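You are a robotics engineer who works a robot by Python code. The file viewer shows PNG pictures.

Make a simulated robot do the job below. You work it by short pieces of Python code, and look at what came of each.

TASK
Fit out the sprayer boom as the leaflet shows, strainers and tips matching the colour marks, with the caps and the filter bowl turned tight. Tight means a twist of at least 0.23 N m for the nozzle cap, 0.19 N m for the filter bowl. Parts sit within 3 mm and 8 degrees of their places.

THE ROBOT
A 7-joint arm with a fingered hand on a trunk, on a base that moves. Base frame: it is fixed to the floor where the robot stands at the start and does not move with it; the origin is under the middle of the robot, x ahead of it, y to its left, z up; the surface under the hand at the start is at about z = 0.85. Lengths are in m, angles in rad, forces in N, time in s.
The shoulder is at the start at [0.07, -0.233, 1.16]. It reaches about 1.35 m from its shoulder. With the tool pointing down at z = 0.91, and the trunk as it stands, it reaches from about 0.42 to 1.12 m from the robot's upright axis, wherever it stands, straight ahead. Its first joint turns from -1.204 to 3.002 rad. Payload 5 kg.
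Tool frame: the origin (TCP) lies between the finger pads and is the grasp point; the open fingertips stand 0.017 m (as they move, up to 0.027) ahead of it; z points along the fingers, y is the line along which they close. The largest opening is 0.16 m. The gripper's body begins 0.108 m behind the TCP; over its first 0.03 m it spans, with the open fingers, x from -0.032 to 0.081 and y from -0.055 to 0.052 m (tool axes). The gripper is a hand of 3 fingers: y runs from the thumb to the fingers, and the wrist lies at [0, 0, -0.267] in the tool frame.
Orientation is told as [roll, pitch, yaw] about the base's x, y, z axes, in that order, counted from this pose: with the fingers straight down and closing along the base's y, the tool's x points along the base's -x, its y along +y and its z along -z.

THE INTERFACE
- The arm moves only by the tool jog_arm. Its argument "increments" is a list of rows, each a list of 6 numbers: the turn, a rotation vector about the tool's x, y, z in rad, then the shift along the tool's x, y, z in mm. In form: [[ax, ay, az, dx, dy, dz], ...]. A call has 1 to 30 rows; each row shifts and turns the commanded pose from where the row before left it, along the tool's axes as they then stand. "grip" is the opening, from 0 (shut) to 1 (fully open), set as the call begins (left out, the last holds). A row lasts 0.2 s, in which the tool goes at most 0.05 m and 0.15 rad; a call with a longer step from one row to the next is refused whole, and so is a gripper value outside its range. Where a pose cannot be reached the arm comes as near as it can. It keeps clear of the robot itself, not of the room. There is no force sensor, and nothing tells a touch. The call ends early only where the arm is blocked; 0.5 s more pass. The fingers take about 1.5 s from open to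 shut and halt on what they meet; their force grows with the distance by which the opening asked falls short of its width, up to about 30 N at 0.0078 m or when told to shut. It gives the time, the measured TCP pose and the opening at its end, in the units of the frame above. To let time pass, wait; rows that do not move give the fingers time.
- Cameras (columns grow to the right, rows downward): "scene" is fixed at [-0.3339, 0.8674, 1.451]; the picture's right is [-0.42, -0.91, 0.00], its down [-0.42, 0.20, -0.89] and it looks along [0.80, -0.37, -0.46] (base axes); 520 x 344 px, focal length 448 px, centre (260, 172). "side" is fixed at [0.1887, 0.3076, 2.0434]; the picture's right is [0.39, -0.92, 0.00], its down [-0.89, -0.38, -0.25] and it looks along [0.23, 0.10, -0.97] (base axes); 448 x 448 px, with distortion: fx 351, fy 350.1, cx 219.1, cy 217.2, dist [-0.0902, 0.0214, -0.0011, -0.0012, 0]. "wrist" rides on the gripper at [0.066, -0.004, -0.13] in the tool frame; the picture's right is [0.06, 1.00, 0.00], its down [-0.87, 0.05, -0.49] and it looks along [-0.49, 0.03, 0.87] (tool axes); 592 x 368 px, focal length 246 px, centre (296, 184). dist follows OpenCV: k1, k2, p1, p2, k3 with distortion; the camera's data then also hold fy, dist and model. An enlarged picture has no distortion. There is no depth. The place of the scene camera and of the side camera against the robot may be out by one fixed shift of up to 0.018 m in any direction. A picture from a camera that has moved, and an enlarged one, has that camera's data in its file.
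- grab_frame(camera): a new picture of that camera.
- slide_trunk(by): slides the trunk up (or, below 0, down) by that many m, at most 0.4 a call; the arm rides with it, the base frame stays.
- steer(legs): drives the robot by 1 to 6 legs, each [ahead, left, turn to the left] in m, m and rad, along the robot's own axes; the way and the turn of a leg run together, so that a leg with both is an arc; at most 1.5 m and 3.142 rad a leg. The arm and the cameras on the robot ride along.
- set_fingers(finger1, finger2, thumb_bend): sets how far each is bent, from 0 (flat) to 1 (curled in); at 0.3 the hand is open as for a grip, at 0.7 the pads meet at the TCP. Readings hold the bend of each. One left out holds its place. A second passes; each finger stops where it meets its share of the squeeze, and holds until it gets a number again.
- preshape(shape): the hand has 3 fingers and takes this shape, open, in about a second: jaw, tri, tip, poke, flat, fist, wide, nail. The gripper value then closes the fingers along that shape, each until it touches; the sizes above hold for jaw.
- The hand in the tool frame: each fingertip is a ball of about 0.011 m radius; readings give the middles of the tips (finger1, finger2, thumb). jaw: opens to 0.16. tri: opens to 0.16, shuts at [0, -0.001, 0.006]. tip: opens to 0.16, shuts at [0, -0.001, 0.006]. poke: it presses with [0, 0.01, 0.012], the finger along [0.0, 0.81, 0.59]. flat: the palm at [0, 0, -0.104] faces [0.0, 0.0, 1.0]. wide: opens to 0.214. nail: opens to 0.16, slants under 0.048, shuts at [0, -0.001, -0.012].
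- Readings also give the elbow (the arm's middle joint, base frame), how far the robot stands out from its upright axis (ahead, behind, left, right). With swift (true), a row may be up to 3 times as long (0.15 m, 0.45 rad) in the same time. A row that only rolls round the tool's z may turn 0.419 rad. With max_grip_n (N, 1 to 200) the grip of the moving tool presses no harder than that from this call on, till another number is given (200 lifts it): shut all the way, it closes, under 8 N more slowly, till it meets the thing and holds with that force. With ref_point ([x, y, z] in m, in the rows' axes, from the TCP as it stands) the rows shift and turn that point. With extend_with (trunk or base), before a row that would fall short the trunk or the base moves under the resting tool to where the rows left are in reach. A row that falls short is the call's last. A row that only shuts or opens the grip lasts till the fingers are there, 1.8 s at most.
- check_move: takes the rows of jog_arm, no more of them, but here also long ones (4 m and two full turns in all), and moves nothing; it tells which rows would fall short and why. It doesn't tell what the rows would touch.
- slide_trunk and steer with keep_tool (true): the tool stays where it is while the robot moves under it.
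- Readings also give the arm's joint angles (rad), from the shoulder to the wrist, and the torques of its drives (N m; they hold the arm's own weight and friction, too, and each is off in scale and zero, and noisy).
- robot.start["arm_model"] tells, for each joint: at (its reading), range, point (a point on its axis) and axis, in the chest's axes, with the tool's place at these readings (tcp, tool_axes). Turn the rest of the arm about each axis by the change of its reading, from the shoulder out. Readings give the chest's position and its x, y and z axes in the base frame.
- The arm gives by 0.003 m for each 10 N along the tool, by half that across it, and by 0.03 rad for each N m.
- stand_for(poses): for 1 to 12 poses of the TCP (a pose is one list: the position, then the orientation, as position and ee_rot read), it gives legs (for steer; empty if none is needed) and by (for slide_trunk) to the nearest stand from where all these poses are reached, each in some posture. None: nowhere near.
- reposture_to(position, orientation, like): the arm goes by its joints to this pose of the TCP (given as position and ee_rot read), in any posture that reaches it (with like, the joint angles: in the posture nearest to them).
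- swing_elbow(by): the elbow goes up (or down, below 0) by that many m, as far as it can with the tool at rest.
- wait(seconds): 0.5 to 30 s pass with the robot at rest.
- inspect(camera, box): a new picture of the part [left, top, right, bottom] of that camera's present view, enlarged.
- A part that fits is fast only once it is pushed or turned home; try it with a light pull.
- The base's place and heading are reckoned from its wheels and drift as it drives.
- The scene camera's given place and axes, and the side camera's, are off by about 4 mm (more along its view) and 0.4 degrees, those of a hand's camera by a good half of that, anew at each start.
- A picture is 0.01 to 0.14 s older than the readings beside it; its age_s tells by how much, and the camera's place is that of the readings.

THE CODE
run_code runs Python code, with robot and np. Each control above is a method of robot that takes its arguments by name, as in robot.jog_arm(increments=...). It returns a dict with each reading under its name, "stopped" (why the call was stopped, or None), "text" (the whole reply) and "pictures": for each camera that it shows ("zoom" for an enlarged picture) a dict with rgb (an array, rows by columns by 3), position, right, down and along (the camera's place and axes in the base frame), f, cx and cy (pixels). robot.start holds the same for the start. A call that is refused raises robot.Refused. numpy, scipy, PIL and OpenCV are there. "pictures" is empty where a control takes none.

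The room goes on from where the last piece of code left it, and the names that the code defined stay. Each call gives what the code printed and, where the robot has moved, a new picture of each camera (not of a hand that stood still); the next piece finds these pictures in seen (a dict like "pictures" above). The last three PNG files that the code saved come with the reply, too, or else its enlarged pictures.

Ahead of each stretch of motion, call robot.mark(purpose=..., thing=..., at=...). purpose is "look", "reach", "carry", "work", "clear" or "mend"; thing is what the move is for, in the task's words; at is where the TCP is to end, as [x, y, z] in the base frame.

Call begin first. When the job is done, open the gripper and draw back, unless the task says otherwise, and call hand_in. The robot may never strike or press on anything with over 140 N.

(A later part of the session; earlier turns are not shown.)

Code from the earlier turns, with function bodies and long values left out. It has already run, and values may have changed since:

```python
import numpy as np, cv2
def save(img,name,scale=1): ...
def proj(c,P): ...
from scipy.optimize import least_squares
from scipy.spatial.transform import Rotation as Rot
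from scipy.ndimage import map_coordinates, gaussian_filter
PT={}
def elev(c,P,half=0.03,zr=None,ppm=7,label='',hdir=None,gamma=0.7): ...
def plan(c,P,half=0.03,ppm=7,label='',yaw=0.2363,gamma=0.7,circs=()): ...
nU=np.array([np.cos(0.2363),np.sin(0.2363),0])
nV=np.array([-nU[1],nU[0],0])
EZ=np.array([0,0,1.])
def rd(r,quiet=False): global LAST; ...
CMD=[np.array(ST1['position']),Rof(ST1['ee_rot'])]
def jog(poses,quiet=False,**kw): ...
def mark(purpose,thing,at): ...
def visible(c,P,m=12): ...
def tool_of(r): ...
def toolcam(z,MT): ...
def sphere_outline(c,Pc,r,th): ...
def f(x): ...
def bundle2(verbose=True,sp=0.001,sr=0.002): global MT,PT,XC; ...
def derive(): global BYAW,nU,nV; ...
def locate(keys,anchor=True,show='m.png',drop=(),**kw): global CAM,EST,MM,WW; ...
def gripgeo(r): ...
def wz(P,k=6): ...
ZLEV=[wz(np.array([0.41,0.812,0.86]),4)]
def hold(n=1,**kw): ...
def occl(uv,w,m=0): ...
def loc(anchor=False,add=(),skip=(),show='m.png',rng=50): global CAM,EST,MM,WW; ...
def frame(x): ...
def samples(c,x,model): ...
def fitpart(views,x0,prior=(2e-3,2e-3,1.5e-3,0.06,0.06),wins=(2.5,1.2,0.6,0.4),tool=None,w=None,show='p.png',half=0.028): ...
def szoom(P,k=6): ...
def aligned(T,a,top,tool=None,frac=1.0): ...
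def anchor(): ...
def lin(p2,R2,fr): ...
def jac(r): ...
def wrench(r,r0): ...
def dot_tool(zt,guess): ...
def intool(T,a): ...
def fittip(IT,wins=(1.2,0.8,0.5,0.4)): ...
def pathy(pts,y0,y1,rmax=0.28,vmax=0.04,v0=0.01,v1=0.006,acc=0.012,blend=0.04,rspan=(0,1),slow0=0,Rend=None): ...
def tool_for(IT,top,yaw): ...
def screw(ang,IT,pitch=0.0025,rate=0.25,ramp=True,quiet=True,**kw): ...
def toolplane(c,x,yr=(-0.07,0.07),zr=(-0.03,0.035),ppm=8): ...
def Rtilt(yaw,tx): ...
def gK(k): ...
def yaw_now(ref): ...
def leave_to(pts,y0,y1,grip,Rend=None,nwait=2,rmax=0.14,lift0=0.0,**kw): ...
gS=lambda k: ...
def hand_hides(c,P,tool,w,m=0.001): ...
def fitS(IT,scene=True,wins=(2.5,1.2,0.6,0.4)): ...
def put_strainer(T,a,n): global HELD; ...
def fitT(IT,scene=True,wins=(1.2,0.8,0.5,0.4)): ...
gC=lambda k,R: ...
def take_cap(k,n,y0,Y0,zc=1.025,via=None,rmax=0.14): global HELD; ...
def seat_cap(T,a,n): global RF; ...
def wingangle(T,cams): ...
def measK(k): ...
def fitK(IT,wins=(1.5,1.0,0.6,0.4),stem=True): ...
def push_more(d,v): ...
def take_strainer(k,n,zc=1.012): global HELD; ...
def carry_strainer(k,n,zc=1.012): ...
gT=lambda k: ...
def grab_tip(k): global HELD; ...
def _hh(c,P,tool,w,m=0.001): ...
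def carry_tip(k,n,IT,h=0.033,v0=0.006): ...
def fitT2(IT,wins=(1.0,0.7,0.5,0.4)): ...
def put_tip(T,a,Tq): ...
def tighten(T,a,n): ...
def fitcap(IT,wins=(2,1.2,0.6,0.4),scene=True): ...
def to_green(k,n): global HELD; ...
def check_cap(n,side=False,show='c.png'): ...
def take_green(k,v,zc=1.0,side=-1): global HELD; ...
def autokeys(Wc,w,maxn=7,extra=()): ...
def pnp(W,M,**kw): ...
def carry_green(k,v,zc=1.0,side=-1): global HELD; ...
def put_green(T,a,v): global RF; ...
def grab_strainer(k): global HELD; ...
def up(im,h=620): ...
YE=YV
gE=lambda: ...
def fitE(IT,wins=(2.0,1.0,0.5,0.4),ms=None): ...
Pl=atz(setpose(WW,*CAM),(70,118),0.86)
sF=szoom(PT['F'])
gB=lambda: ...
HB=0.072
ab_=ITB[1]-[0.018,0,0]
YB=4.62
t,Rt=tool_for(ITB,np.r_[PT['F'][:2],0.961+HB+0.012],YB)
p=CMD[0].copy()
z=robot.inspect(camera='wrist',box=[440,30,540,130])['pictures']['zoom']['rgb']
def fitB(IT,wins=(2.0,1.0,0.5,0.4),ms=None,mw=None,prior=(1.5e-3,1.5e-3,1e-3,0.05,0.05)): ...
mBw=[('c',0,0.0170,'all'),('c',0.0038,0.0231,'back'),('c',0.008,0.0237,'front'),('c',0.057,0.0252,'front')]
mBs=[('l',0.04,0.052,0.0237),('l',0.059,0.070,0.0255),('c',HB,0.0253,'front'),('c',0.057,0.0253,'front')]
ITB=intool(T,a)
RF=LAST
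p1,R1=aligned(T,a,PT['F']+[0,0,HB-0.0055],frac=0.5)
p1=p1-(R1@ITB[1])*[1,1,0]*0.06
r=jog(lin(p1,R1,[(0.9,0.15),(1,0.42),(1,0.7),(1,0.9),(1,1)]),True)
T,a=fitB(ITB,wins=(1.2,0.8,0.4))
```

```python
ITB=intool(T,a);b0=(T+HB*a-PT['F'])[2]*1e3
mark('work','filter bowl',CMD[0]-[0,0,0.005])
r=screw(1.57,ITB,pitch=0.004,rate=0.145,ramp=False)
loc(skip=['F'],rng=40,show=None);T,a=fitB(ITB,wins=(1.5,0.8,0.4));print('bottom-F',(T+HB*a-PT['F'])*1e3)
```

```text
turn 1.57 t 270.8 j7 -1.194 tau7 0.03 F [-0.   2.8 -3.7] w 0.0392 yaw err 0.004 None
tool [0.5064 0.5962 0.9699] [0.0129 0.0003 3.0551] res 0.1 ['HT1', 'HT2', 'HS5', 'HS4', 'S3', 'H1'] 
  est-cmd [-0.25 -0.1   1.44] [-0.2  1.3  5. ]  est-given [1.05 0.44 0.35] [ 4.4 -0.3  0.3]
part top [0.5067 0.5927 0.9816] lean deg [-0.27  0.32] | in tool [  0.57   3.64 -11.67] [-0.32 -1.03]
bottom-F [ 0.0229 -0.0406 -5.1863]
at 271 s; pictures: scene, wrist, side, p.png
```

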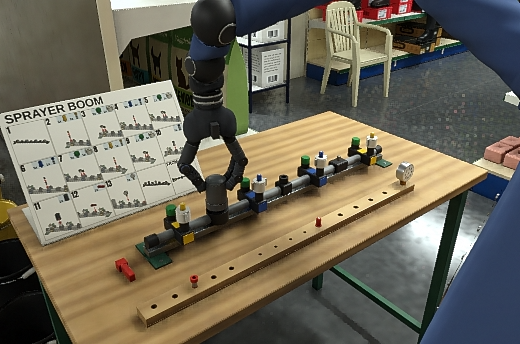

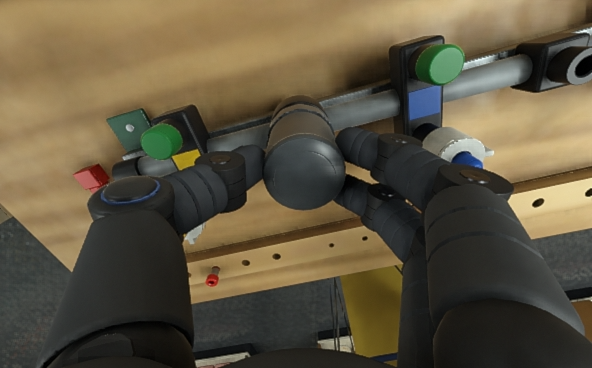

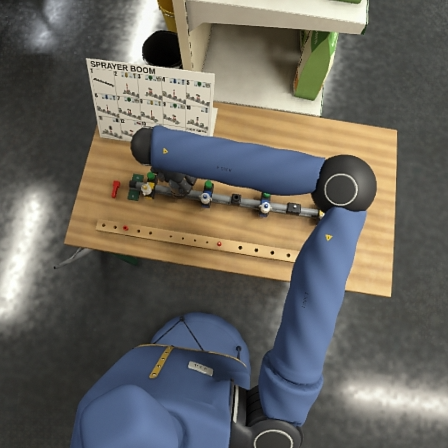

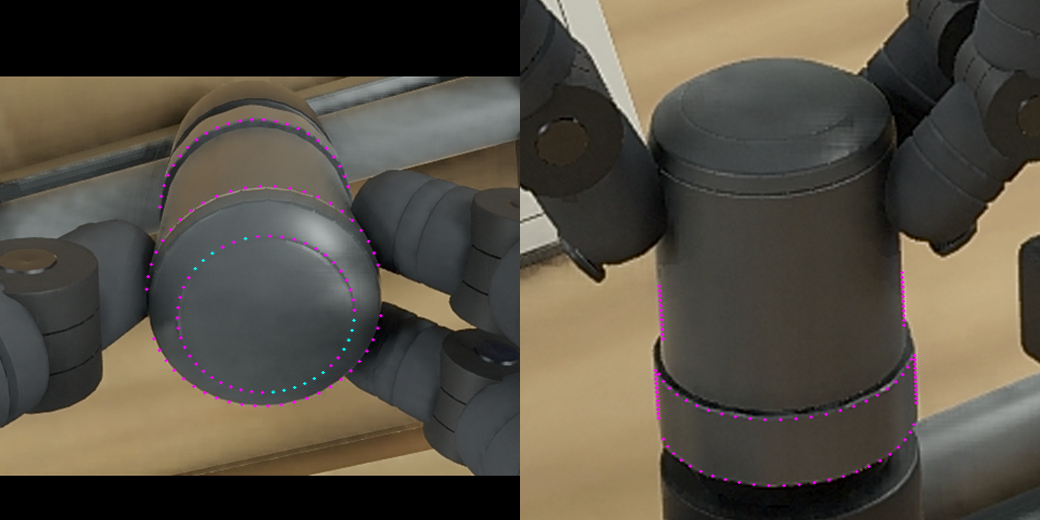

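```python
ITB=intool(T,a);tot=1.57
for st_ in (1.45,1.3,1.25):
    r=screw(st_,ITB,pitch=0.0038,rate=0.145,ramp=False);tot+=st_
    if r['joint torques'][6]>0.18: break
print(tot)
loc(skip=['F'],rng=40,show=None);T,a=fitB(ITB,wins=(1.5,0.8,0.4));print('bottom-F',(T+HB*a-PT['F'])*1e3)
```

```text
turn 1.45 t 273.1 j7 0.25 tau7 0.04 F [ 4.3  2.1 -4.3] w 0.0391 yaw err 0.005 None
turn 1.30 t 275.2 j7 1.557 tau7 0.13 F [ 1.2  1.4 -4.3] w 0.0385 yaw err 0.006 None
turn 1.25 t 277.4 j7 2.813 tau7 0.04 F [ 0.8  0.5 -5.1] w 0.0385 yaw err 0.005 None
5.57
tool [0.5041 0.5916 0.968 ] [ 0.0133 -0.0015 -0.9402] res 0.08 ['HT1', 'HT2', 'HT3', 'G', 'HT4'] 
  est-cmd [-0.26  1.28  1.93] [-2.1 -2.3  9.7]  est-given [0.34 1.09 0.43] [-1.   1.   0.8]
part top [0.5062 0.5935 0.9799] lean deg [-0.3  -0.12] | in tool [  0.26   2.99 -11.86] [ 0.16 -1.07]
bottom-F [-0.4419  0.1952 -6.9345]
at 277 s; pictures: scene, wrist, side, p.png
```

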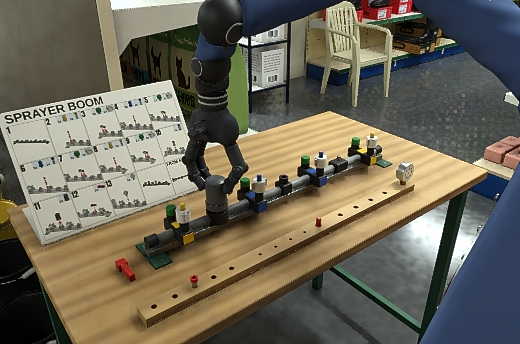

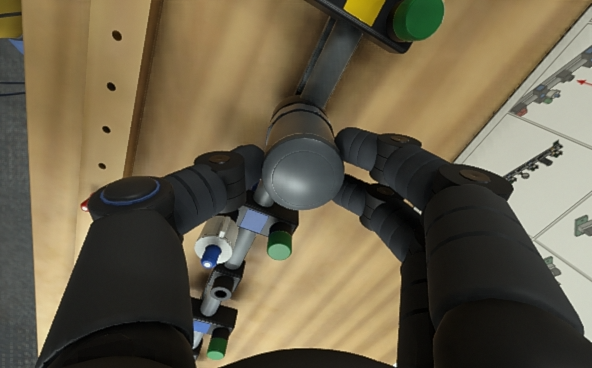

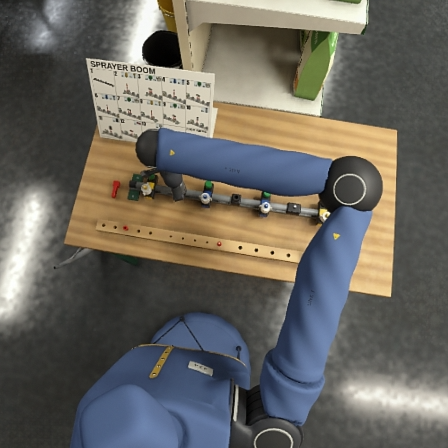

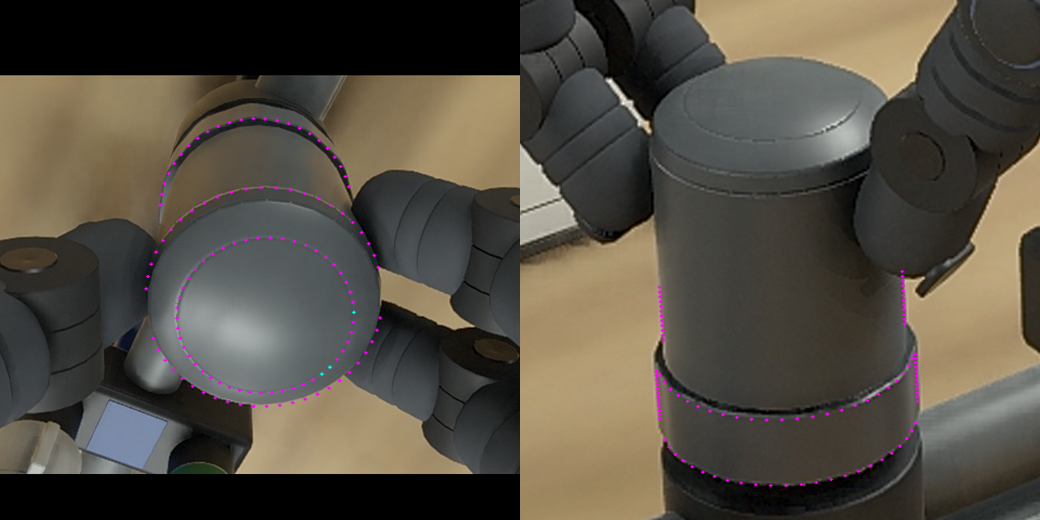

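```python
ITB=intool(T,a);anchor()
def rewind(ang,c,grip,rate=0.40,nwait=2):
    p,R=CMD[0].copy(),CMD[1].copy()
    n=int(np.ceil(ang/rate));st=np.r_[0.4,np.ones(n-1),0.6,0.15];th=np.cumsum(st)/st.sum()*ang
    poses=[(p,R)]*nwait
    for t_ in th:
        Q=Rot.from_rotvec([0,0,t_]).as_matrix();poses.append((c+Q@(p-c),Q@R))
    return jog(poses,grip=grip,swift=True)
mark('work','filter bowl',CMD[0])
cF=np.r_[PT['F'][:2],T[2]];Tb=cF.copy()
r=rewind(5.5,cF,0.38);HELD=False
loc(skip=['F'],rng=40,show=None);T,a=fitB(intool(Tb,-EZ),wins=(1.5,0.8,0.4));print('bottom-F',(T+HB*a-PT['F'])*1e3)
```

```text
t 282.5 pos [0.5028, 0.5939, 0.9652] rot [0.015, -0.002, -1.733] w 0.0604 stopped None
   err [-0.9  0.3 -2.8] [-0.8 -1.6 -9.6] q [2.491, -0.089, -2.447, 1.847, -0.457, 0.663, -2.389] tau [38.76, 12.82, 8.18, -10.63, -0.19, -0.01, 0.07]
   tips [[0.0152, 0.0404, 0.0062], [-0.0145, 0.0408, 0.0059], [0.0001, -0.0427, 0.005]] [0.55, 0.55, 0.55] chest [-0.1271, 0.3025, 1.1594]
tool [0.503  0.5937 0.9654] [ 0.0122 -0.003  -1.7311] res 0.36 ['HS5', 'HT3', 'G', 'HS4', 'HT4', 'T5', 'H1'] 
  est-cmd [-0.63  0.13 -2.58] [-1.4  1.3 -7.7]  est-given [ 0.32  1.79 -0.48] [0.6 2.1 1.2]
part top [0.5065 0.5929 0.9796] lean deg [-0.08  0.28] | in tool [ -0.32   3.68 -14.18] [ 0.44 -0.82]
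bottom-F [ 0.0445  0.1105 -7.1919]
at 282 s; pictures: scene, wrist, side, p.png
```

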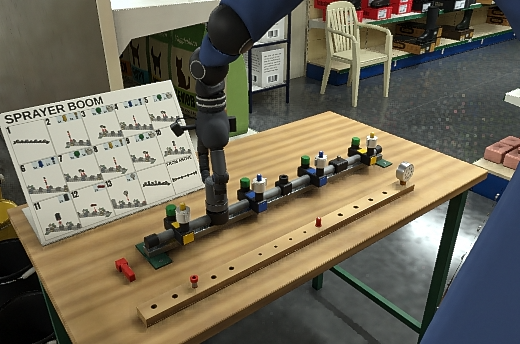

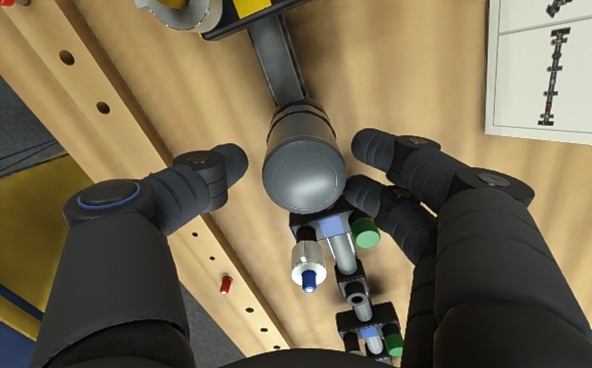

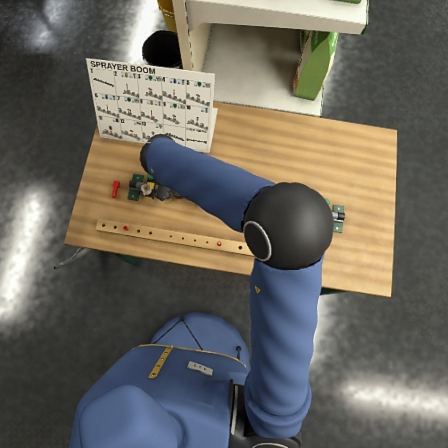

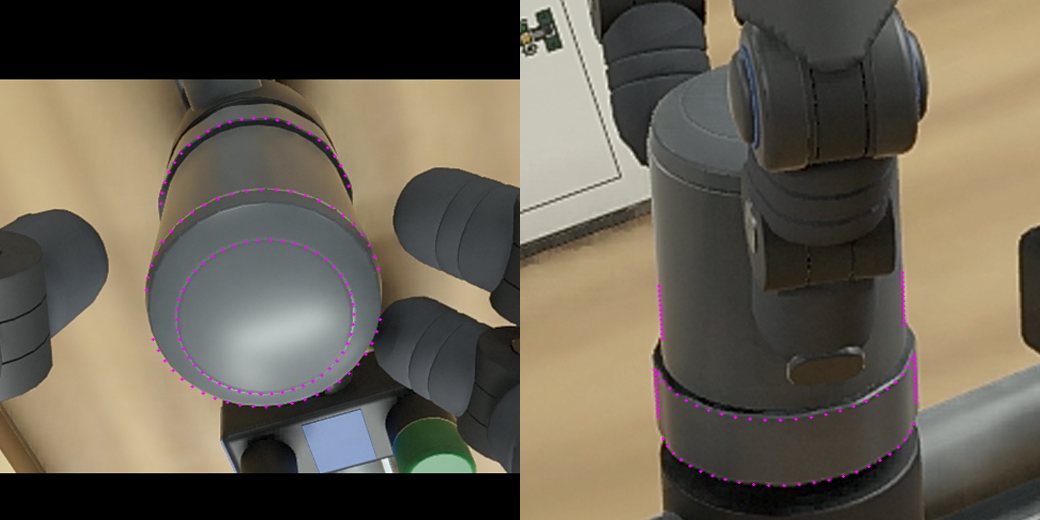

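```python
anchor();ITB=intool(T,a)
r=hold(1,grip=0,max_grip_n=20);HELD=True;RF=LAST;print('tau7 zero',r['joint torques'][6])
tot=0
for st_ in (0.87,0.87,0.87,0.87,0.87,0.87):
    r=screw(st_,ITB,pitch=0.0033,rate=0.145,ramp=False);tot+=st_
    if r['joint torques'][6]>0.17: break
print(tot)
loc(skip=['F'],rng=40,show=None);T,a=fitB(ITB,wins=(1.5,0.8,0.4));print('bottom-F',(T+HB*a-PT['F'])*1e3)
```

```text
t 283.8 pos [0.5031, 0.5935, 0.9648] rot [0.015, -0.002, -1.734] w 0.0398 stopped None
   err [ 0.1 -0.2 -0.6] [ 0.6 -2.9 -2.9] q [2.491, -0.089, -2.447, 1.847, -0.457, 0.661, -2.389] tau [40.64, 12.17, 8.33, -10.48, -0.15, -0.28, 0.08]
   tips [[0.0154, 0.0306, 0.0059], [-0.0144, 0.0308, 0.0059], [-0.0006, -0.0314, 0.0047]] [0.6, 0.6, 0.6] chest [-0.1268, 0.3023, 1.1594]
tau7 zero 0.08
turn 0.87 t 285.4 j7 -1.684 tau7 -0.04 F [ 1.4 -0.2  7.5] w 0.0394 yaw err -0.005 None
turn 0.87 t 287.0 j7 -0.883 tau7 -0.08 F [-1.4  1.7  9.1] w 0.0394 yaw err -0.002 None
turn 0.87 t 288.5 j7 -0.059 tau7 -0.02 F [-1.9  0.6 12.2] w 0.0398 yaw err -0.001 None
turn 0.87 t 290.0 j7 0.787 tau7 0.1 F [-3.7  1.2 13.4] w 0.0396 yaw err 0.0 None
turn 0.87 t 291.6 j7 1.672 tau7 0.11 F [-3.   3.3 12.9] w 0.0382 yaw err -0.0 None
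turn 0.87 t 293.3 j7 2.55 tau7 0.09 F [ 0.2  1.8 11.7] w 0.0381 yaw err -0.006 None
5.22
tool [0.5043 0.5898 0.9634] [ 0.0177 -0.0012 -0.6728] res 0.19 ['HT2', 'HT3', 'HT4', 'T5', 'H1', 'H2', 'H3'] 
  est-cmd [ 0.18 -0.49  0.71] [ 5.4 -1.9 -4.9]  est-given [ 0.01  0.21 -0.22] [ 0.5 -1.6 -0.3]
part top [0.5065 0.5929 0.9775] lean deg [-0.44  0.28] | in tool [  0.15   4.02 -14.04] [ 0.59 -1.07]
bottom-F [-0.3996  0.0826 -9.3333]
at 293 s; pictures: scene, wrist, side, p.png
```

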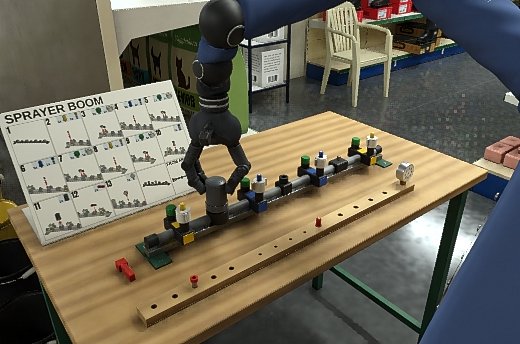

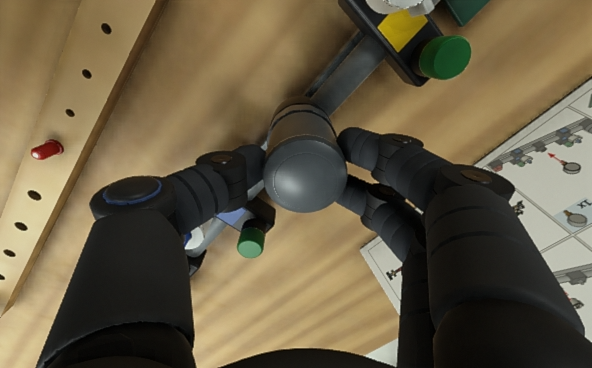

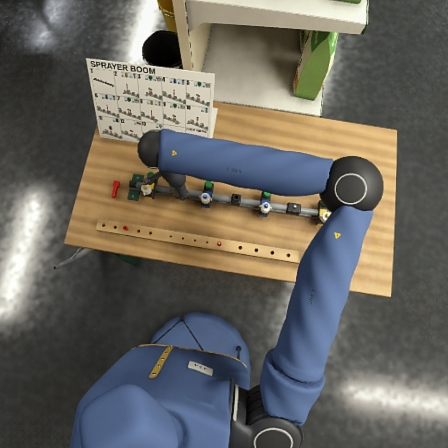

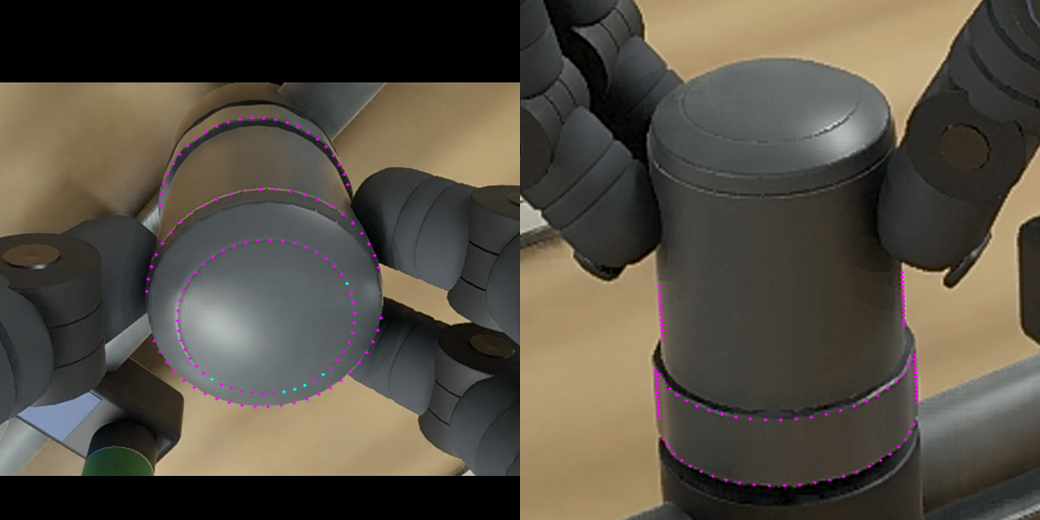

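```python
def rollback(ang,IT,grip,rate=0.36,nwait=2):
    n=int(np.ceil(ang/rate));st=np.r_[0.5,np.ones(n-1),0.5];st=st/st.sum()*ang
    rows=[[0.]*6]*nwait+[[0,0,-float(s),0,0,0] for s in st]
    ref=[float(IT[0][0]),float(IT[0][1]),0.0]
    r=robot.jog_arm(increments=rows,grip=grip,ref_point=ref)
    p,R=CMD;R2=R@Rot.from_rotvec([0,0,-ang]).as_matrix();CMD[0],CMD[1]=p+R@ref-R2@ref,R2
    if r['stopped']: print('STOPPED',r['text'])
    return rd(r)
ITB=intool(T,a);Tb=np.r_[PT['F'][:2],T[2]]
r=rollback(5.3,(np.array([0,0.0035,0]),),0.38);HELD=False
loc(skip=['F'],rng=40,show=None);T,a=fitB(intool(Tb,-EZ),wins=(1.5,0.8,0.4));print('bottom-F',(T+HB*a-PT['F'])*1e3)
```

```text
t 298.3 pos [0.5015, 0.5919, 0.9618] rot [0.01, 0.012, -1.652] w 0.0606 stopped None
   err [-1.3 -1.4 -0.9] [ 3.4 -1.  -0.9] q [2.496, -0.091, -2.459, 1.859, -0.424, 0.648, -2.456] tau [39.66, 12.61, 7.89, -9.85, -0.17, -0.01, 0.12]
   tips [[0.0156, 0.0412, 0.0055], [-0.015, 0.0404, 0.0068], [0.0009, -0.0419, 0.0046]] [0.55, 0.55, 0.55] chest [-0.1264, 0.3032, 1.1591]
tool [0.5021 0.5926 0.9621] [ 0.0096  0.0101 -1.6516] res 0.35 ['HS5', 'G', 'HS4', 'HT4', 'T5', 'H1', 'H2'] 
  est-cmd [-0.66 -0.72 -0.54] [ 1.6 -0.4 -0.5]  est-given [ 1.4  -0.49  0.44] [ 0.2  3.5 -0.4]
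part top [0.5065 0.5928 0.9772] lean deg [-0.09  0.34] | in tool [  0.73   4.51 -14.98] [-0.25 -0.66]
bottom-F [ 0.0601  0.1228 -9.6513]
at 298 s; pictures: scene, wrist, side, p.png
```

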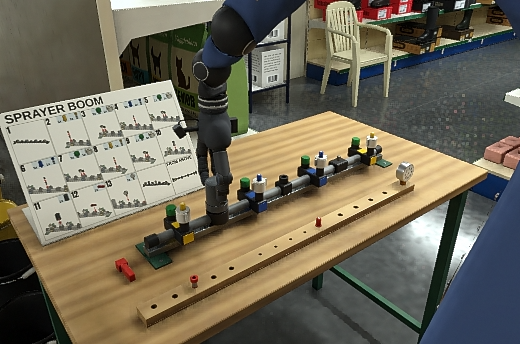

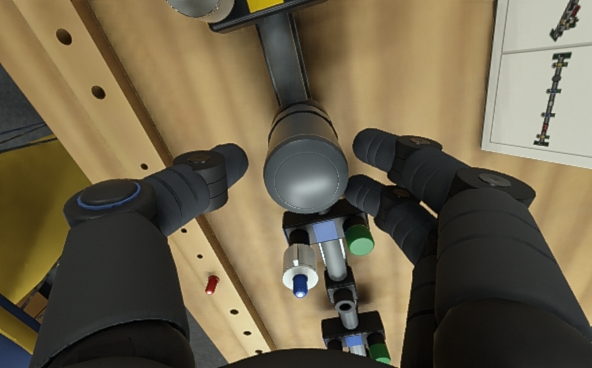

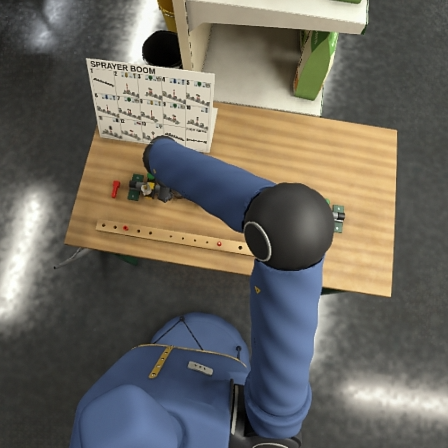

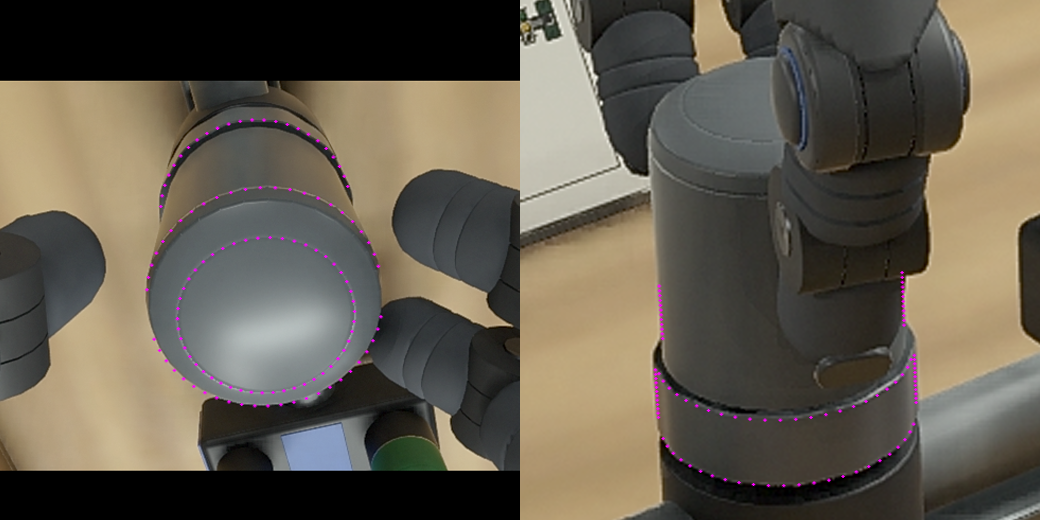

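```python
anchor();ITB=intool(T,a)
r=hold(1,grip=0,max_grip_n=22);HELD=True;RF=LAST;print('tau7 zero',r['joint torques'][6])
tot=0
for st_ in (1.45,1.45,1.3,0.58,0.29,0.29,0.2):
    r=screw(st_,ITB,pitch=0.003,rate=0.145,ramp=False);tot+=st_
    if r['joint torques'][6]>0.22: break
print(tot)
loc(skip=['F'],rng=40,show=None);T,a=fitB(ITB,wins=(1.5,0.8,0.4));print('bottom-F',(T+HB*a-PT['F'])*1e3)
```

```text
t 299.8 pos [0.5035, 0.5922, 0.9611] rot [0.012, 0.01, -1.654] w 0.0397 stopped None
   err [ 1.4 -0.4 -1. ] [-0.3 -2.4 -2.5] q [2.496, -0.091, -2.461, 1.859, -0.426, 0.646, -2.454] tau [40.51, 12.53, 9.14, -9.86, -0.03, 0.19, 0.07]
   tips [[0.0148, 0.0315, 0.0062], [-0.0144, 0.0298, 0.0068], [-0.0006, -0.0297, 0.0043]] [0.6, 0.6, 0.61] chest [-0.1259, 0.3031, 1.159]
tau7 zero 0.07
turn 1.45 t 302.3 j7 -1.206 tau7 0.08 F [-2.3  3.4  6.1] w 0.0391 yaw err -0.007 None
turn 1.45 t 304.7 j7 0.15 tau7 -0.07 F [-1.3  4.8 10.5] w 0.0391 yaw err -0.008 None
turn 1.30 t 306.8 j7 1.449 tau7 0.01 F [-1.2  2.7 11.4] w 0.0391 yaw err -0.008 None
turn 0.58 t 307.9 j7 2.032 tau7 0.02 F [-1.3  0.1  9.1] w 0.0392 yaw err -0.007 None
turn 0.29 t 308.6 j7 2.316 tau7 0.04 F [ 1.3  2.6 10.6] w 0.0392 yaw err -0.001 None
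turn 0.29 t 309.3 j7 2.606 tau7 0.01 F [1.1 0.1 9.4] w 0.0392 yaw err -0.006 None
turn 0.20 t 310.0 j7 2.81 tau7 0.05 F [-2.5  1.7  9.1] w 0.0392 yaw err -0.001 None
5.5600000000000005
tool [0.5036 0.5907 0.9585] [ 0.0156  0.0055 -0.9292] res 0.15 ['HT1', 'HT2', 'HT3', 'G', 'HT4', 'T5'] 
  est-cmd [ 0.27  0.92 -1.01] [-0.1 -7.6 -0.9]  est-given [-0.32  0.41 -0.44] [-2.4  2.5  0.7]
part top [0.5063 0.5936 0.9747] lean deg [-0.31 -0.1 ] | in tool [  0.8    4.15 -16.17] [-0.21 -1.2 ]
bottom-F [ -0.3949   0.321  -12.1151]
at 310 s; pictures: scene, wrist, side, p.png
```

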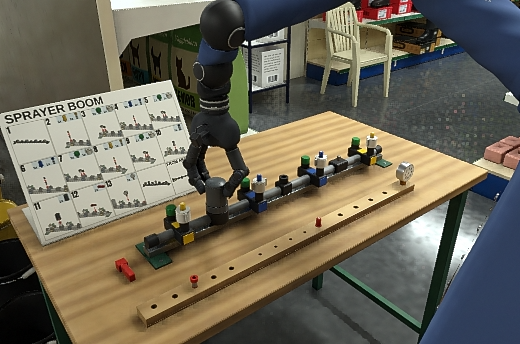

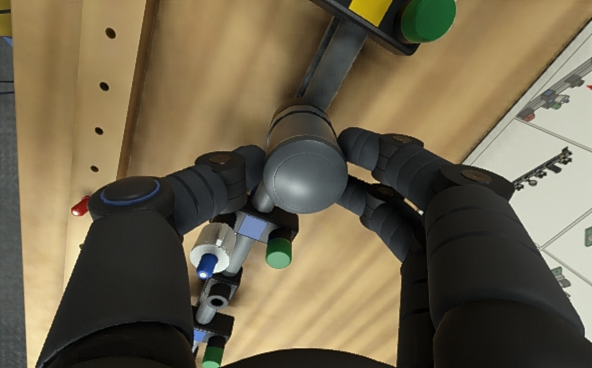

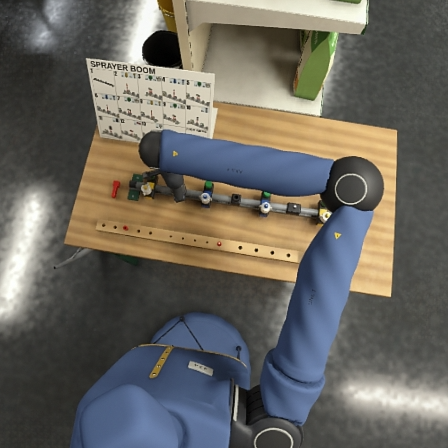

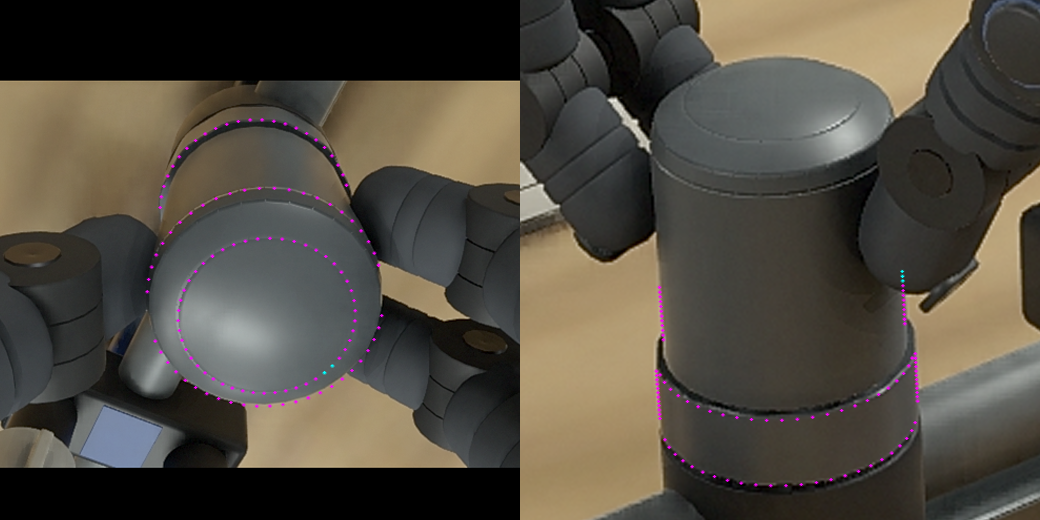

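```python
s=szoom(PT['F']-[0,0,0.015])
d=PT['F']-s['position'];d[2]=0;d/=np.linalg.norm(d)
save(np.hstack([elev(s,PT['F']-d*0.0257,half=0.02,zr=(0.89,0.922),ppm=18),elev(sF,PT['F']-d*0.020,half=0.02,zr=(0.89,0.922),ppm=18),elev(sF,PT['F']-d*0.0257,half=0.02,zr=(0.89,0.922),ppm=18)]),'a.png')
```

```text
at 310 s; pictures: none, as the robot has not moved
```

```python
im=np.hstack([elev(s,PT['F']-d*0.0257,half=0.015,zr=(0.89,0.922),ppm=18,gamma=0.5),elev(sF,PT['F']-d*0.020,half=0.015,zr=(0.89,0.922),ppm=18,gamma=0.5),elev(sF,PT['F']-d*0.0257,half=0.015,zr=(0.89,0.922),ppm=18,gamma=0.5)])
save(im,'gap.png');print(im.shape)
```

```text
(576, 1620, 3)
at 310 s; pictures: gap.png
```

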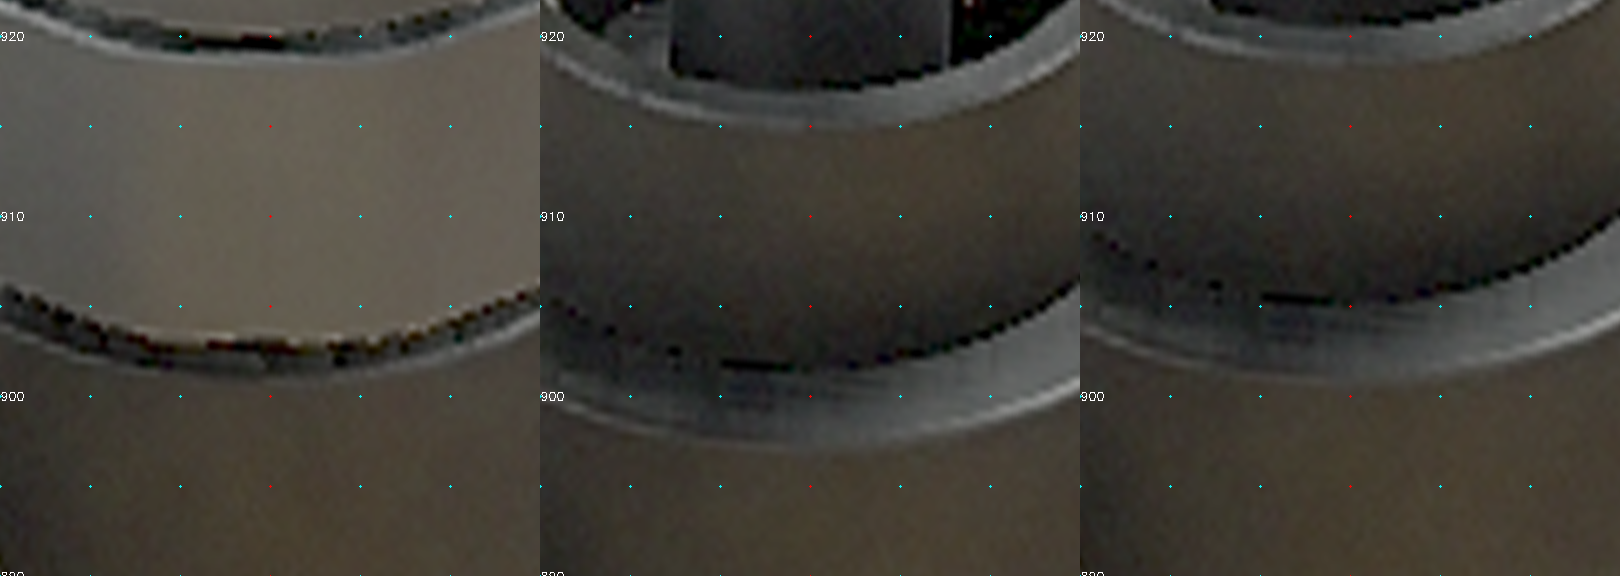

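```python
ITB=intool(T,a);Tb=np.r_[PT['F'][:2],T[2]];anchor();CMD[0]=CMD[0]
r=rollback(4.9,(np.array([0.0004,0.0038,0]),),0.38);HELD=False
loc(skip=['F'],rng=40,show=None);T,a=fitB(intool(Tb,-EZ),wins=(1.5,0.8,0.4),);print('bottom-F',(T+HB*a-PT['F'])*1e3)
anchor();ITB=intool(T,a);assert np.abs(ITB[0][:2]*1e3-[0,3.5]).max()<2.5
r=hold(1,grip=0,max_grip_n=22);HELD=True;RF=LAST;print('tau7 zero',r['joint torques'][6])
tot=0
for st_ in (1.3,0.87,0.58,0.58,0.435,0.29,0.29,0.29,0.29):
    r=screw(st_,ITB,pitch=0.003,rate=0.145,ramp=False);tot+=st_
    if r['joint torques'][6]>0.2: break
print(tot)
loc(skip=['F'],rng=40,show=None);T,a=fitB(ITB,wins=(1.5,0.8,0.4));print('bottom-F',(T+HB*a-PT['F'])*1e3)
```

```text
t 314.8 pos [0.5016, 0.5954, 0.9582] rot [-0.009, 0.013, -2.315] w 0.0609 stopped None
   err [-1.7 -0.1 -0.3] [ 2.   7.1 -2.4] q [2.45, -0.051, -2.407, 1.848, -0.51, 0.634, -1.831] tau [40.74, 10.81, 9.78, -10.07, -0.06, -0.08, 0.09]
   tips [[0.0151, 0.0405, 0.0059], [-0.0146, 0.0416, 0.0059], [0.0, -0.0422, 0.005]] [0.55, 0.55, 0.55] chest [-0.1259, 0.303, 1.1603]
tool [0.5031 0.5952 0.9588] [-0.0086  0.0141 -2.3139] res 0.13 ['HT1', 'HT2', 'b1', 'HT3', 'HT4', 'S3', 'T5'] 
  est-cmd [-0.28 -0.31  0.28] [ 2.5  6.  -1.3]  est-given [0.26 0.86 0.91] [0.9 2.2 1. ]
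part top [0.5061 0.5929 0.9746] lean deg [0.39 0.23] | in tool [  0.57   3.63 -15.85] [-0.37  0.63]
bottom-F [  0.2502   0.0956 -12.1794]
t 316.2 pos [0.5044, 0.5934, 0.9572] rot [-0.009, 0.014, -2.317] w 0.0401 stopped None
   err [ 1.3 -1.8 -1.6] [ 0.2  0.3 -3.1] q [2.45, -0.051, -2.407, 1.848, -0.51, 0.632, -1.829] tau [41.66, 10.2, 11.54, -9.73, 0.43, -0.08, 0.05]
   tips [[0.0149, 0.0292, 0.0052], [-0.0154, 0.0304, 0.0061], [0.0006, -0.0297, 0.0047]] [0.6, 0.6, 0.6] chest [-0.1254, 0.3028, 1.1602]
tau7 zero 0.05
turn 1.30 t 318.3 j7 -0.695 tau7 0.02 F [-2.3  1.8  5.3] w 0.0395 yaw err -0.001 None
turn 0.87 t 319.8 j7 0.119 tau7 0.18 F [-0.3  3.   6.8] w 0.0395 yaw err -0.002 None
turn 0.58 t 321.0 j7 0.656 tau7 0.59 F [4.4 2.1 8.5] w 0.0393 yaw err 0.014 None
2.75
tool [0.5084 0.5896 0.9565] [-0.0086  0.0163  1.2351] res 0.12 ['HT1', 'HS5', 'HS4', 'S3', 'HS2'] 
  est-cmd [-1.37 -2.41 -0.98] [-2.1  0.7 15.8]  est-given [0.8  0.04 0.36] [ 0.2 -2.1  2.1]
part top [0.5053 0.5906 0.9734] lean deg [-0.02 -0.53] | in tool [  0.28   3.07 -16.92] [-0.43  0.33]
bottom-F [ -1.0056  -3.1867 -13.4023]
at 321 s; pictures: scene, wrist, side, p.png
```

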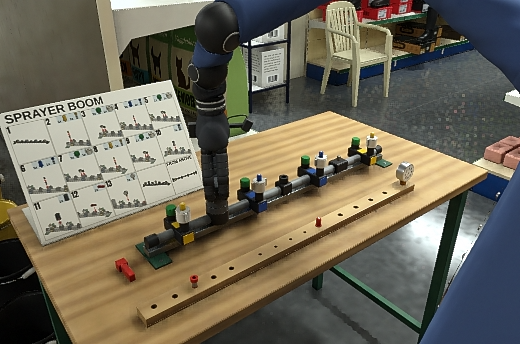

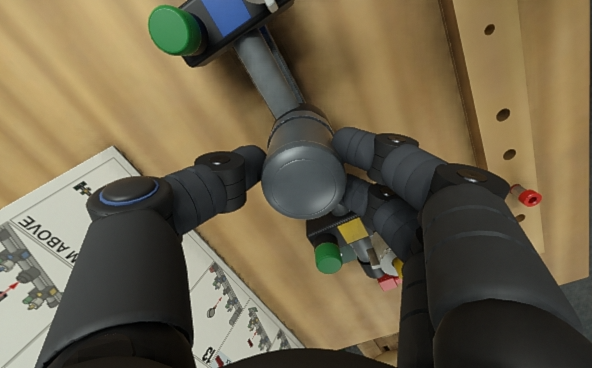

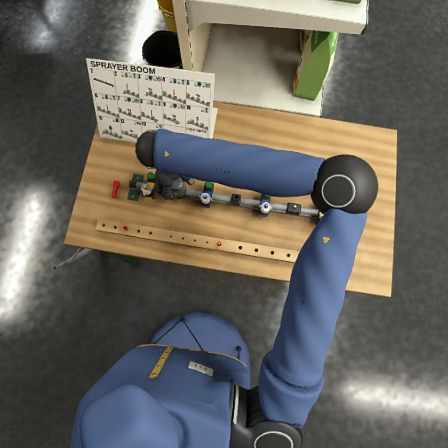

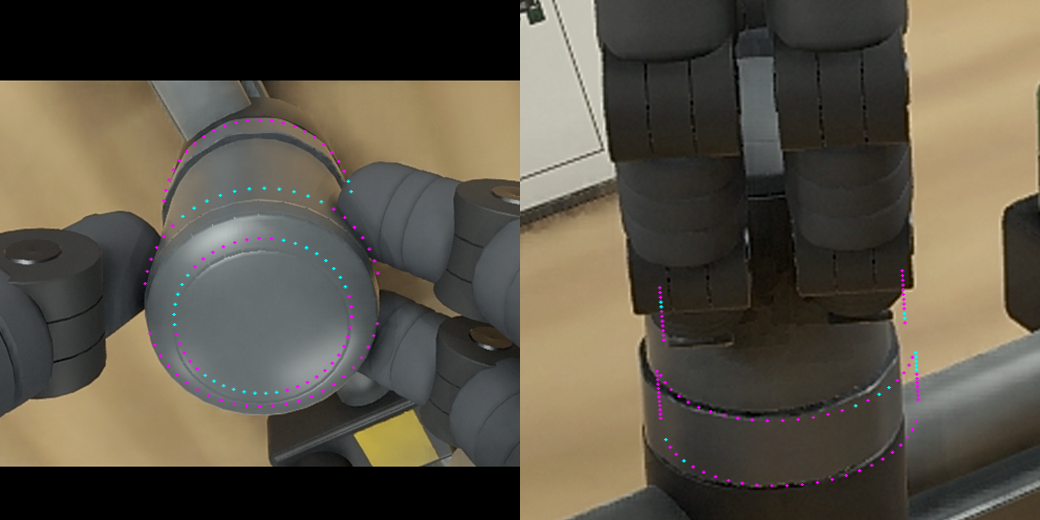

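```python
sL=szoom(Pl);print(len(ZLEV))
ims=[plan(c,np.r_[Pl[:2],0.866],half=0.045,ppm=6,label=str(i)) for i,c in enumerate([ZLEV[0],ZLEV[1],ZLEV[2],sL])]
save(np.vstack([np.hstack(ims[:2]),np.hstack(ims[2:])]),'a.png')
save(cv2.resize(sL['rgb'],None,fx=2,fy=2,interpolation=cv2.INTER_CUBIC),'b.png')
save(cv2.resize(ZLEV[2]['rgb'],None,fx=2,fy=2,interpolation=cv2.INTER_CUBIC),'c.png')
for c in ZLEV: print(c['position'])
```

```text
3
[0.3384 0.695  1.0221]
[0.5687 0.6144 1.1112]
[0.5732 0.6199 1.089 ]
at 321 s; pictures: a.png, b.png, c.png
```

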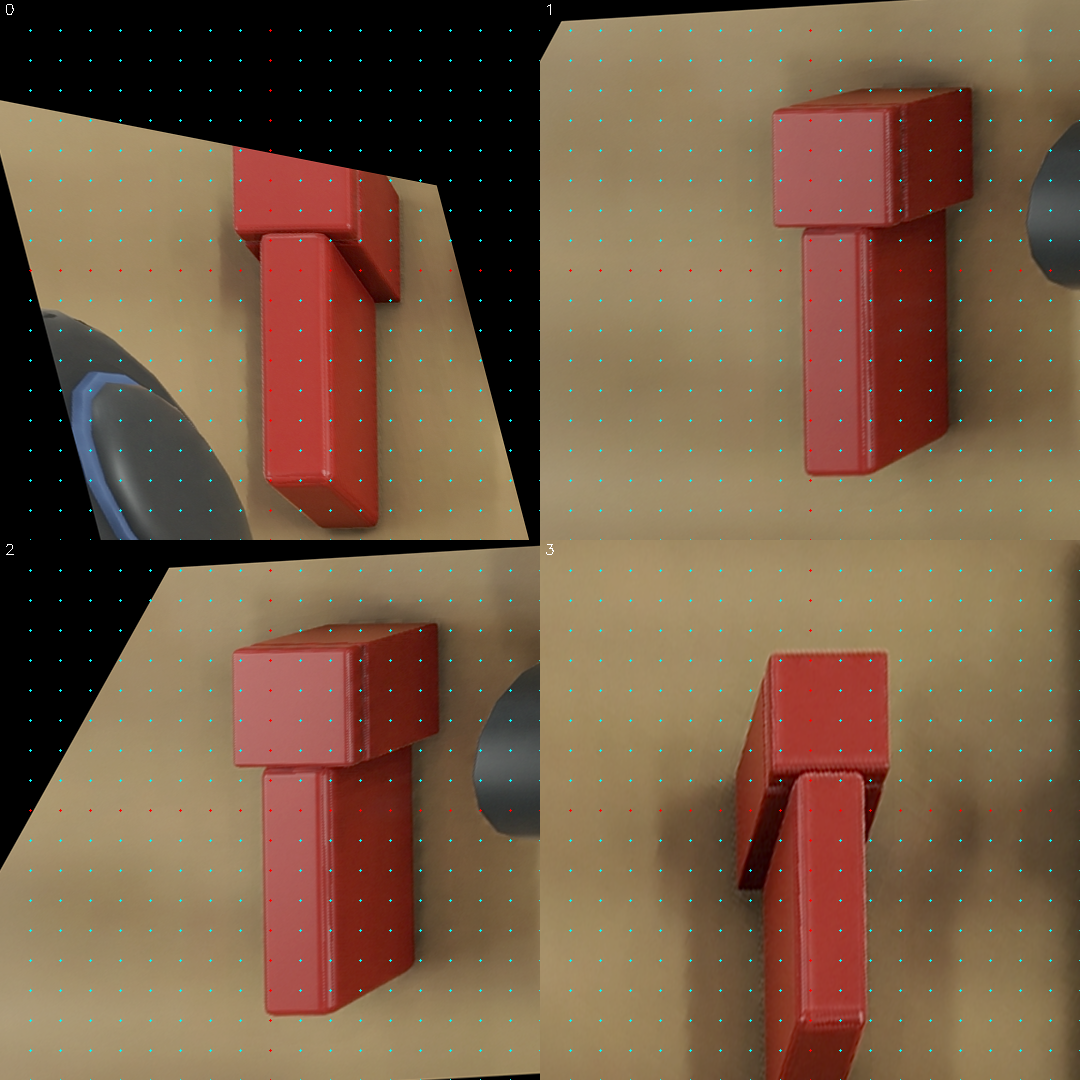

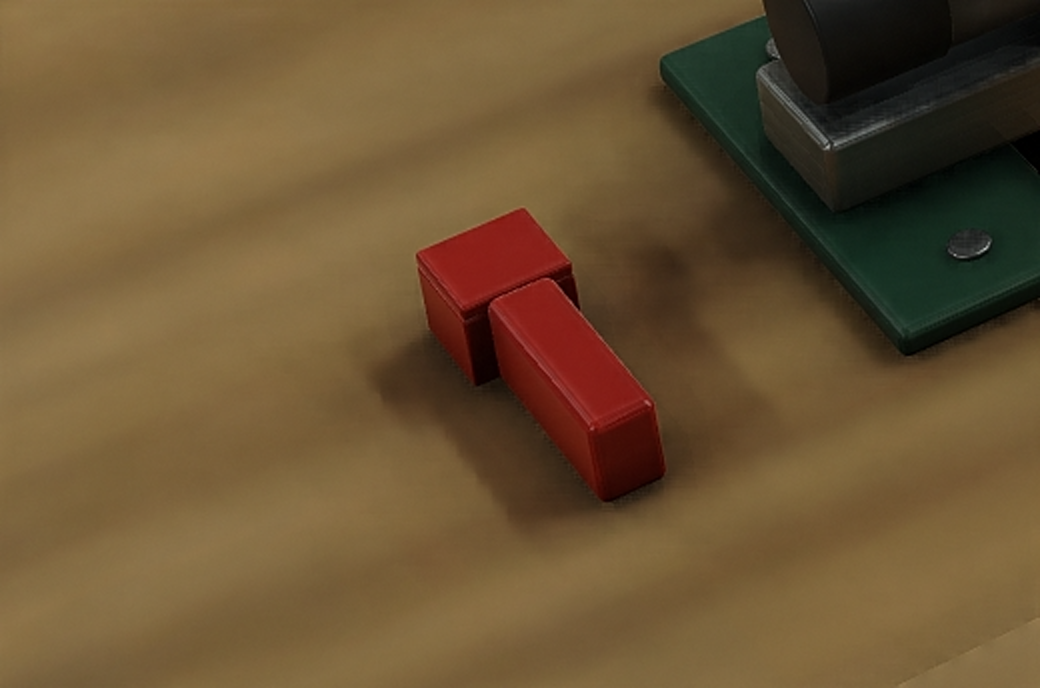

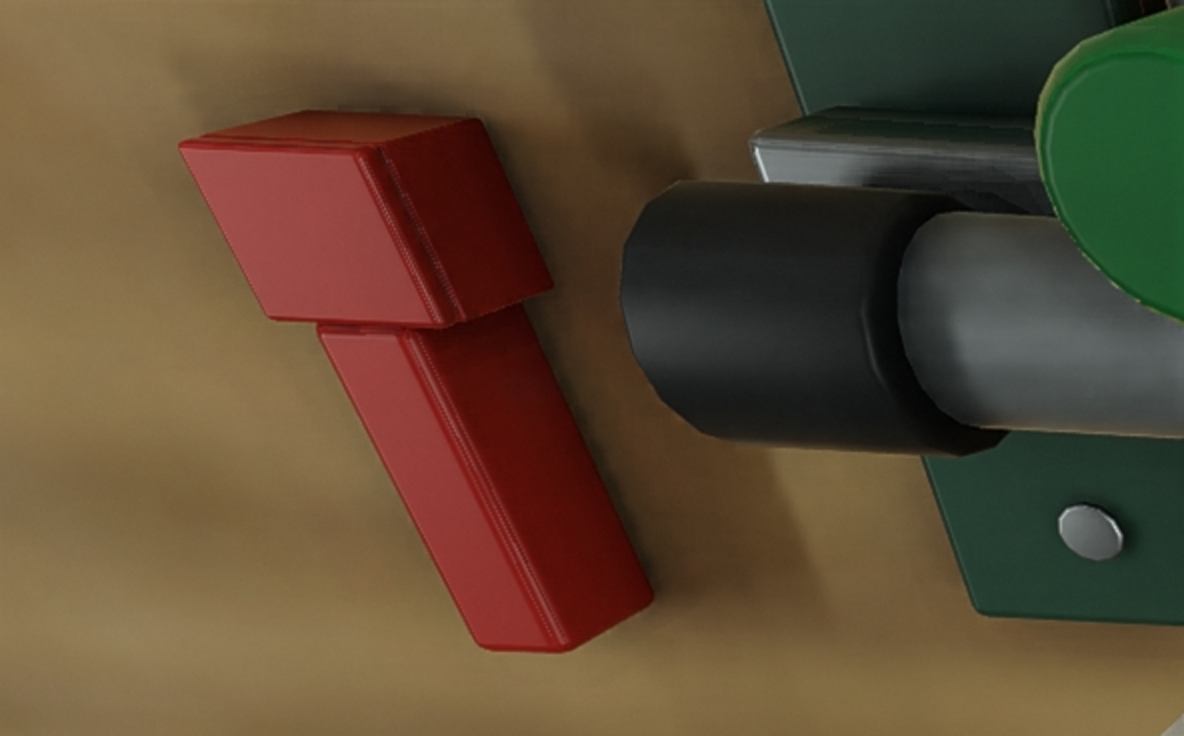

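```python
from scipy.ndimage import distance_transform_edt
from scipy.spatial import ConvexHull
def redsd(c):
    im=c['rgb'].astype(float);q=(im[...,0]-im[...,1])/(im[...,0]+im[...,1]+12)
    m=gaussian_filter(q,0.7)>0.26
    return gaussian_filter(distance_transform_edt(~m)-distance_transform_edt(m),0.8)
def lever_boxes(x,d):
    # x: hub top centre (3), yaw of arm, lean (2); d: hub side, height, arm width, arm length
    R=Rot.from_rotvec([x[4],x[5],0]).as_matrix()@Rot.from_rotvec([0,0,x[3]]).as_matrix()
    h,H,w,L=d
    b1=np.array([[sx*h/2,sy*h/2,-z] for sx in(-1,1) for sy in(-1,1) for z in(0,H)])
    b2=np.array([[s,sy*w/2,-z] for s in(h/2,h/2+L) for sy in(-1,1) for z in(0,H)])
    return [x[:3]+b@R.T for b in(b1,b2)]
def sil(c,x,d):
    B=lever_boxes(x,d);U=[proj(c,b) for b in B];Hs=[ConvexHull(u) for u in U];out=[]
    for i in(0,1):
        v=Hs[i].vertices
        for a_,b_ in zip(v,np.roll(v,-1)):
            for f in np.linspace(0.15,0.85,8):
                q=U[i][a_]*(1-f)+U[i][b_]*f;E=Hs[1-i].equations
                if (E[:,:2]@q+E[:,2]).max()>3: out.append((i,a_,b_,f))
    return out
def silP(S,x,d):
    B=lever_boxes(x,d);return np.array([B[i][a_]*(1-f)+B[i][b_]*f for i,a_,b_,f in S])
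def fitlever(views,x0,d0,prior,dprior=None,show='p.png',hide=False,scales=(2.,0.8,0.3)):
    x=np.array(x0,float);d=np.array(d0,float);SD=[redsd(c) for c in views]
    for fs in scales:
        SS=[sil(c,x,d) for c in views];W=[]
        for c,S in zip(views,SS):
            P=silP(S,x,d);uv=proj(c,P);H,Wd=c['rgb'].shape[:2]
            k=(uv[:,0]>3)&(uv[:,0]<Wd-3)&(uv[:,1]>3)&(uv[:,1]<H-3)
            if hide: k&=~hand_hides(c,P,EST,-1 if c.get('geo') else 0.3)
            W.append(k*1.)
        def f(y):
            xx=y[:6];dd=y[6:] if dprior else d;o=[]
            for c,S,sd_,w in zip(views,SS,SD,W):
                uv=proj(c,silP(S,xx,dd));ppm=c['f']/((xx[:3]-c['position'])@c['along'])/1e3
                o.append(map_coordinates(sd_,[uv[:,1]-0.5,uv[:,0]-0.5],order=1,mode='nearest')/ppm*w/0.2)
            o.append((xx-x0)/np.array(prior)*2)
            if dprior: o.append((dd-d0)/dprior)
            return np.concatenate(o)
        y0=np.r_[x,d] if dprior else x
        so=least_squares(f,y0,x_scale=([1e-3]*3+[.03]*3+[1e-3]*4)[:len(y0)],loss='cauchy',f_scale=fs/0.2);x=so.x[:6]
        if dprior: d=so.x[6:]
    ts=[]
    for c,S,w in zip(views,SS,W):
        im=(255*(c['rgb']/255.)**0.7).astype(np.uint8).copy();im=cv2.resize(im,None,fx=1.3,fy=1.3,interpolation=cv2.INTER_CUBIC)
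        for q,w_ in zip(proj(c,silP(S,x,d))*1.3-0.5,w): cv2.circle(im,(int(q[0]*16),int(q[1]*16)),20,(255,255,0) if w_ else (0,255,255),-1,cv2.LINE_AA,4)
        ts.append(im[:440,:670])
    if show: save(sheet2(ts),show)
    print('hub top',x[:3],'arm yaw deg',np.degrees(x[3]).round(2),'lean',np.degrees(x[4:]).round(2),'dims',(d*1e3).round(2))
    return x,d
def sheet2(ts):
    ts=[np.pad(t,((0,440-t.shape[0]),(0,670-t.shape[1]),(0,0))) for t in ts]
    if len(ts)%2 and len(ts)>1: ts.append(ts[0]*0)
    return np.vstack([np.hstack(ts[i:i+2]) for i in range(0,len(ts),2)])
x0=np.r_[(Pl+nU*0.017-nV*0.004)[:2],0.865,BYAW+np.pi,0,0]
XL,DL=fitlever([ZLEV[0],ZLEV[1],ZLEV[2],sL],x0,[0.020,0.016,0.011,0.040],(3e-3,3e-3,2e-3,0.1,0.001,0.001),dprior=2e-3)
print('u,v',XL[:3]@nU,XL[:3]@nV,np.degrees(BYAW+np.pi))
zc=np.r_[(nU*0.631+nV*0.64)[:2],0.885]
save(np.hstack([plan(c,zc,half=0.04,ppm=6) for c in (ZLEV[1],ZLEV[2],szoom(zc))]),'b.png')
```

```text
hub top [0.4507 0.8215 0.8656] arm yaw deg 194.29 lean [0.   0.03] dims [19.86 16.11 10.88 41.49]
u,v 0.6304715313208427 0.6932130909620027 193.53451820136922
at 321 s; pictures: p.png, b.png
```

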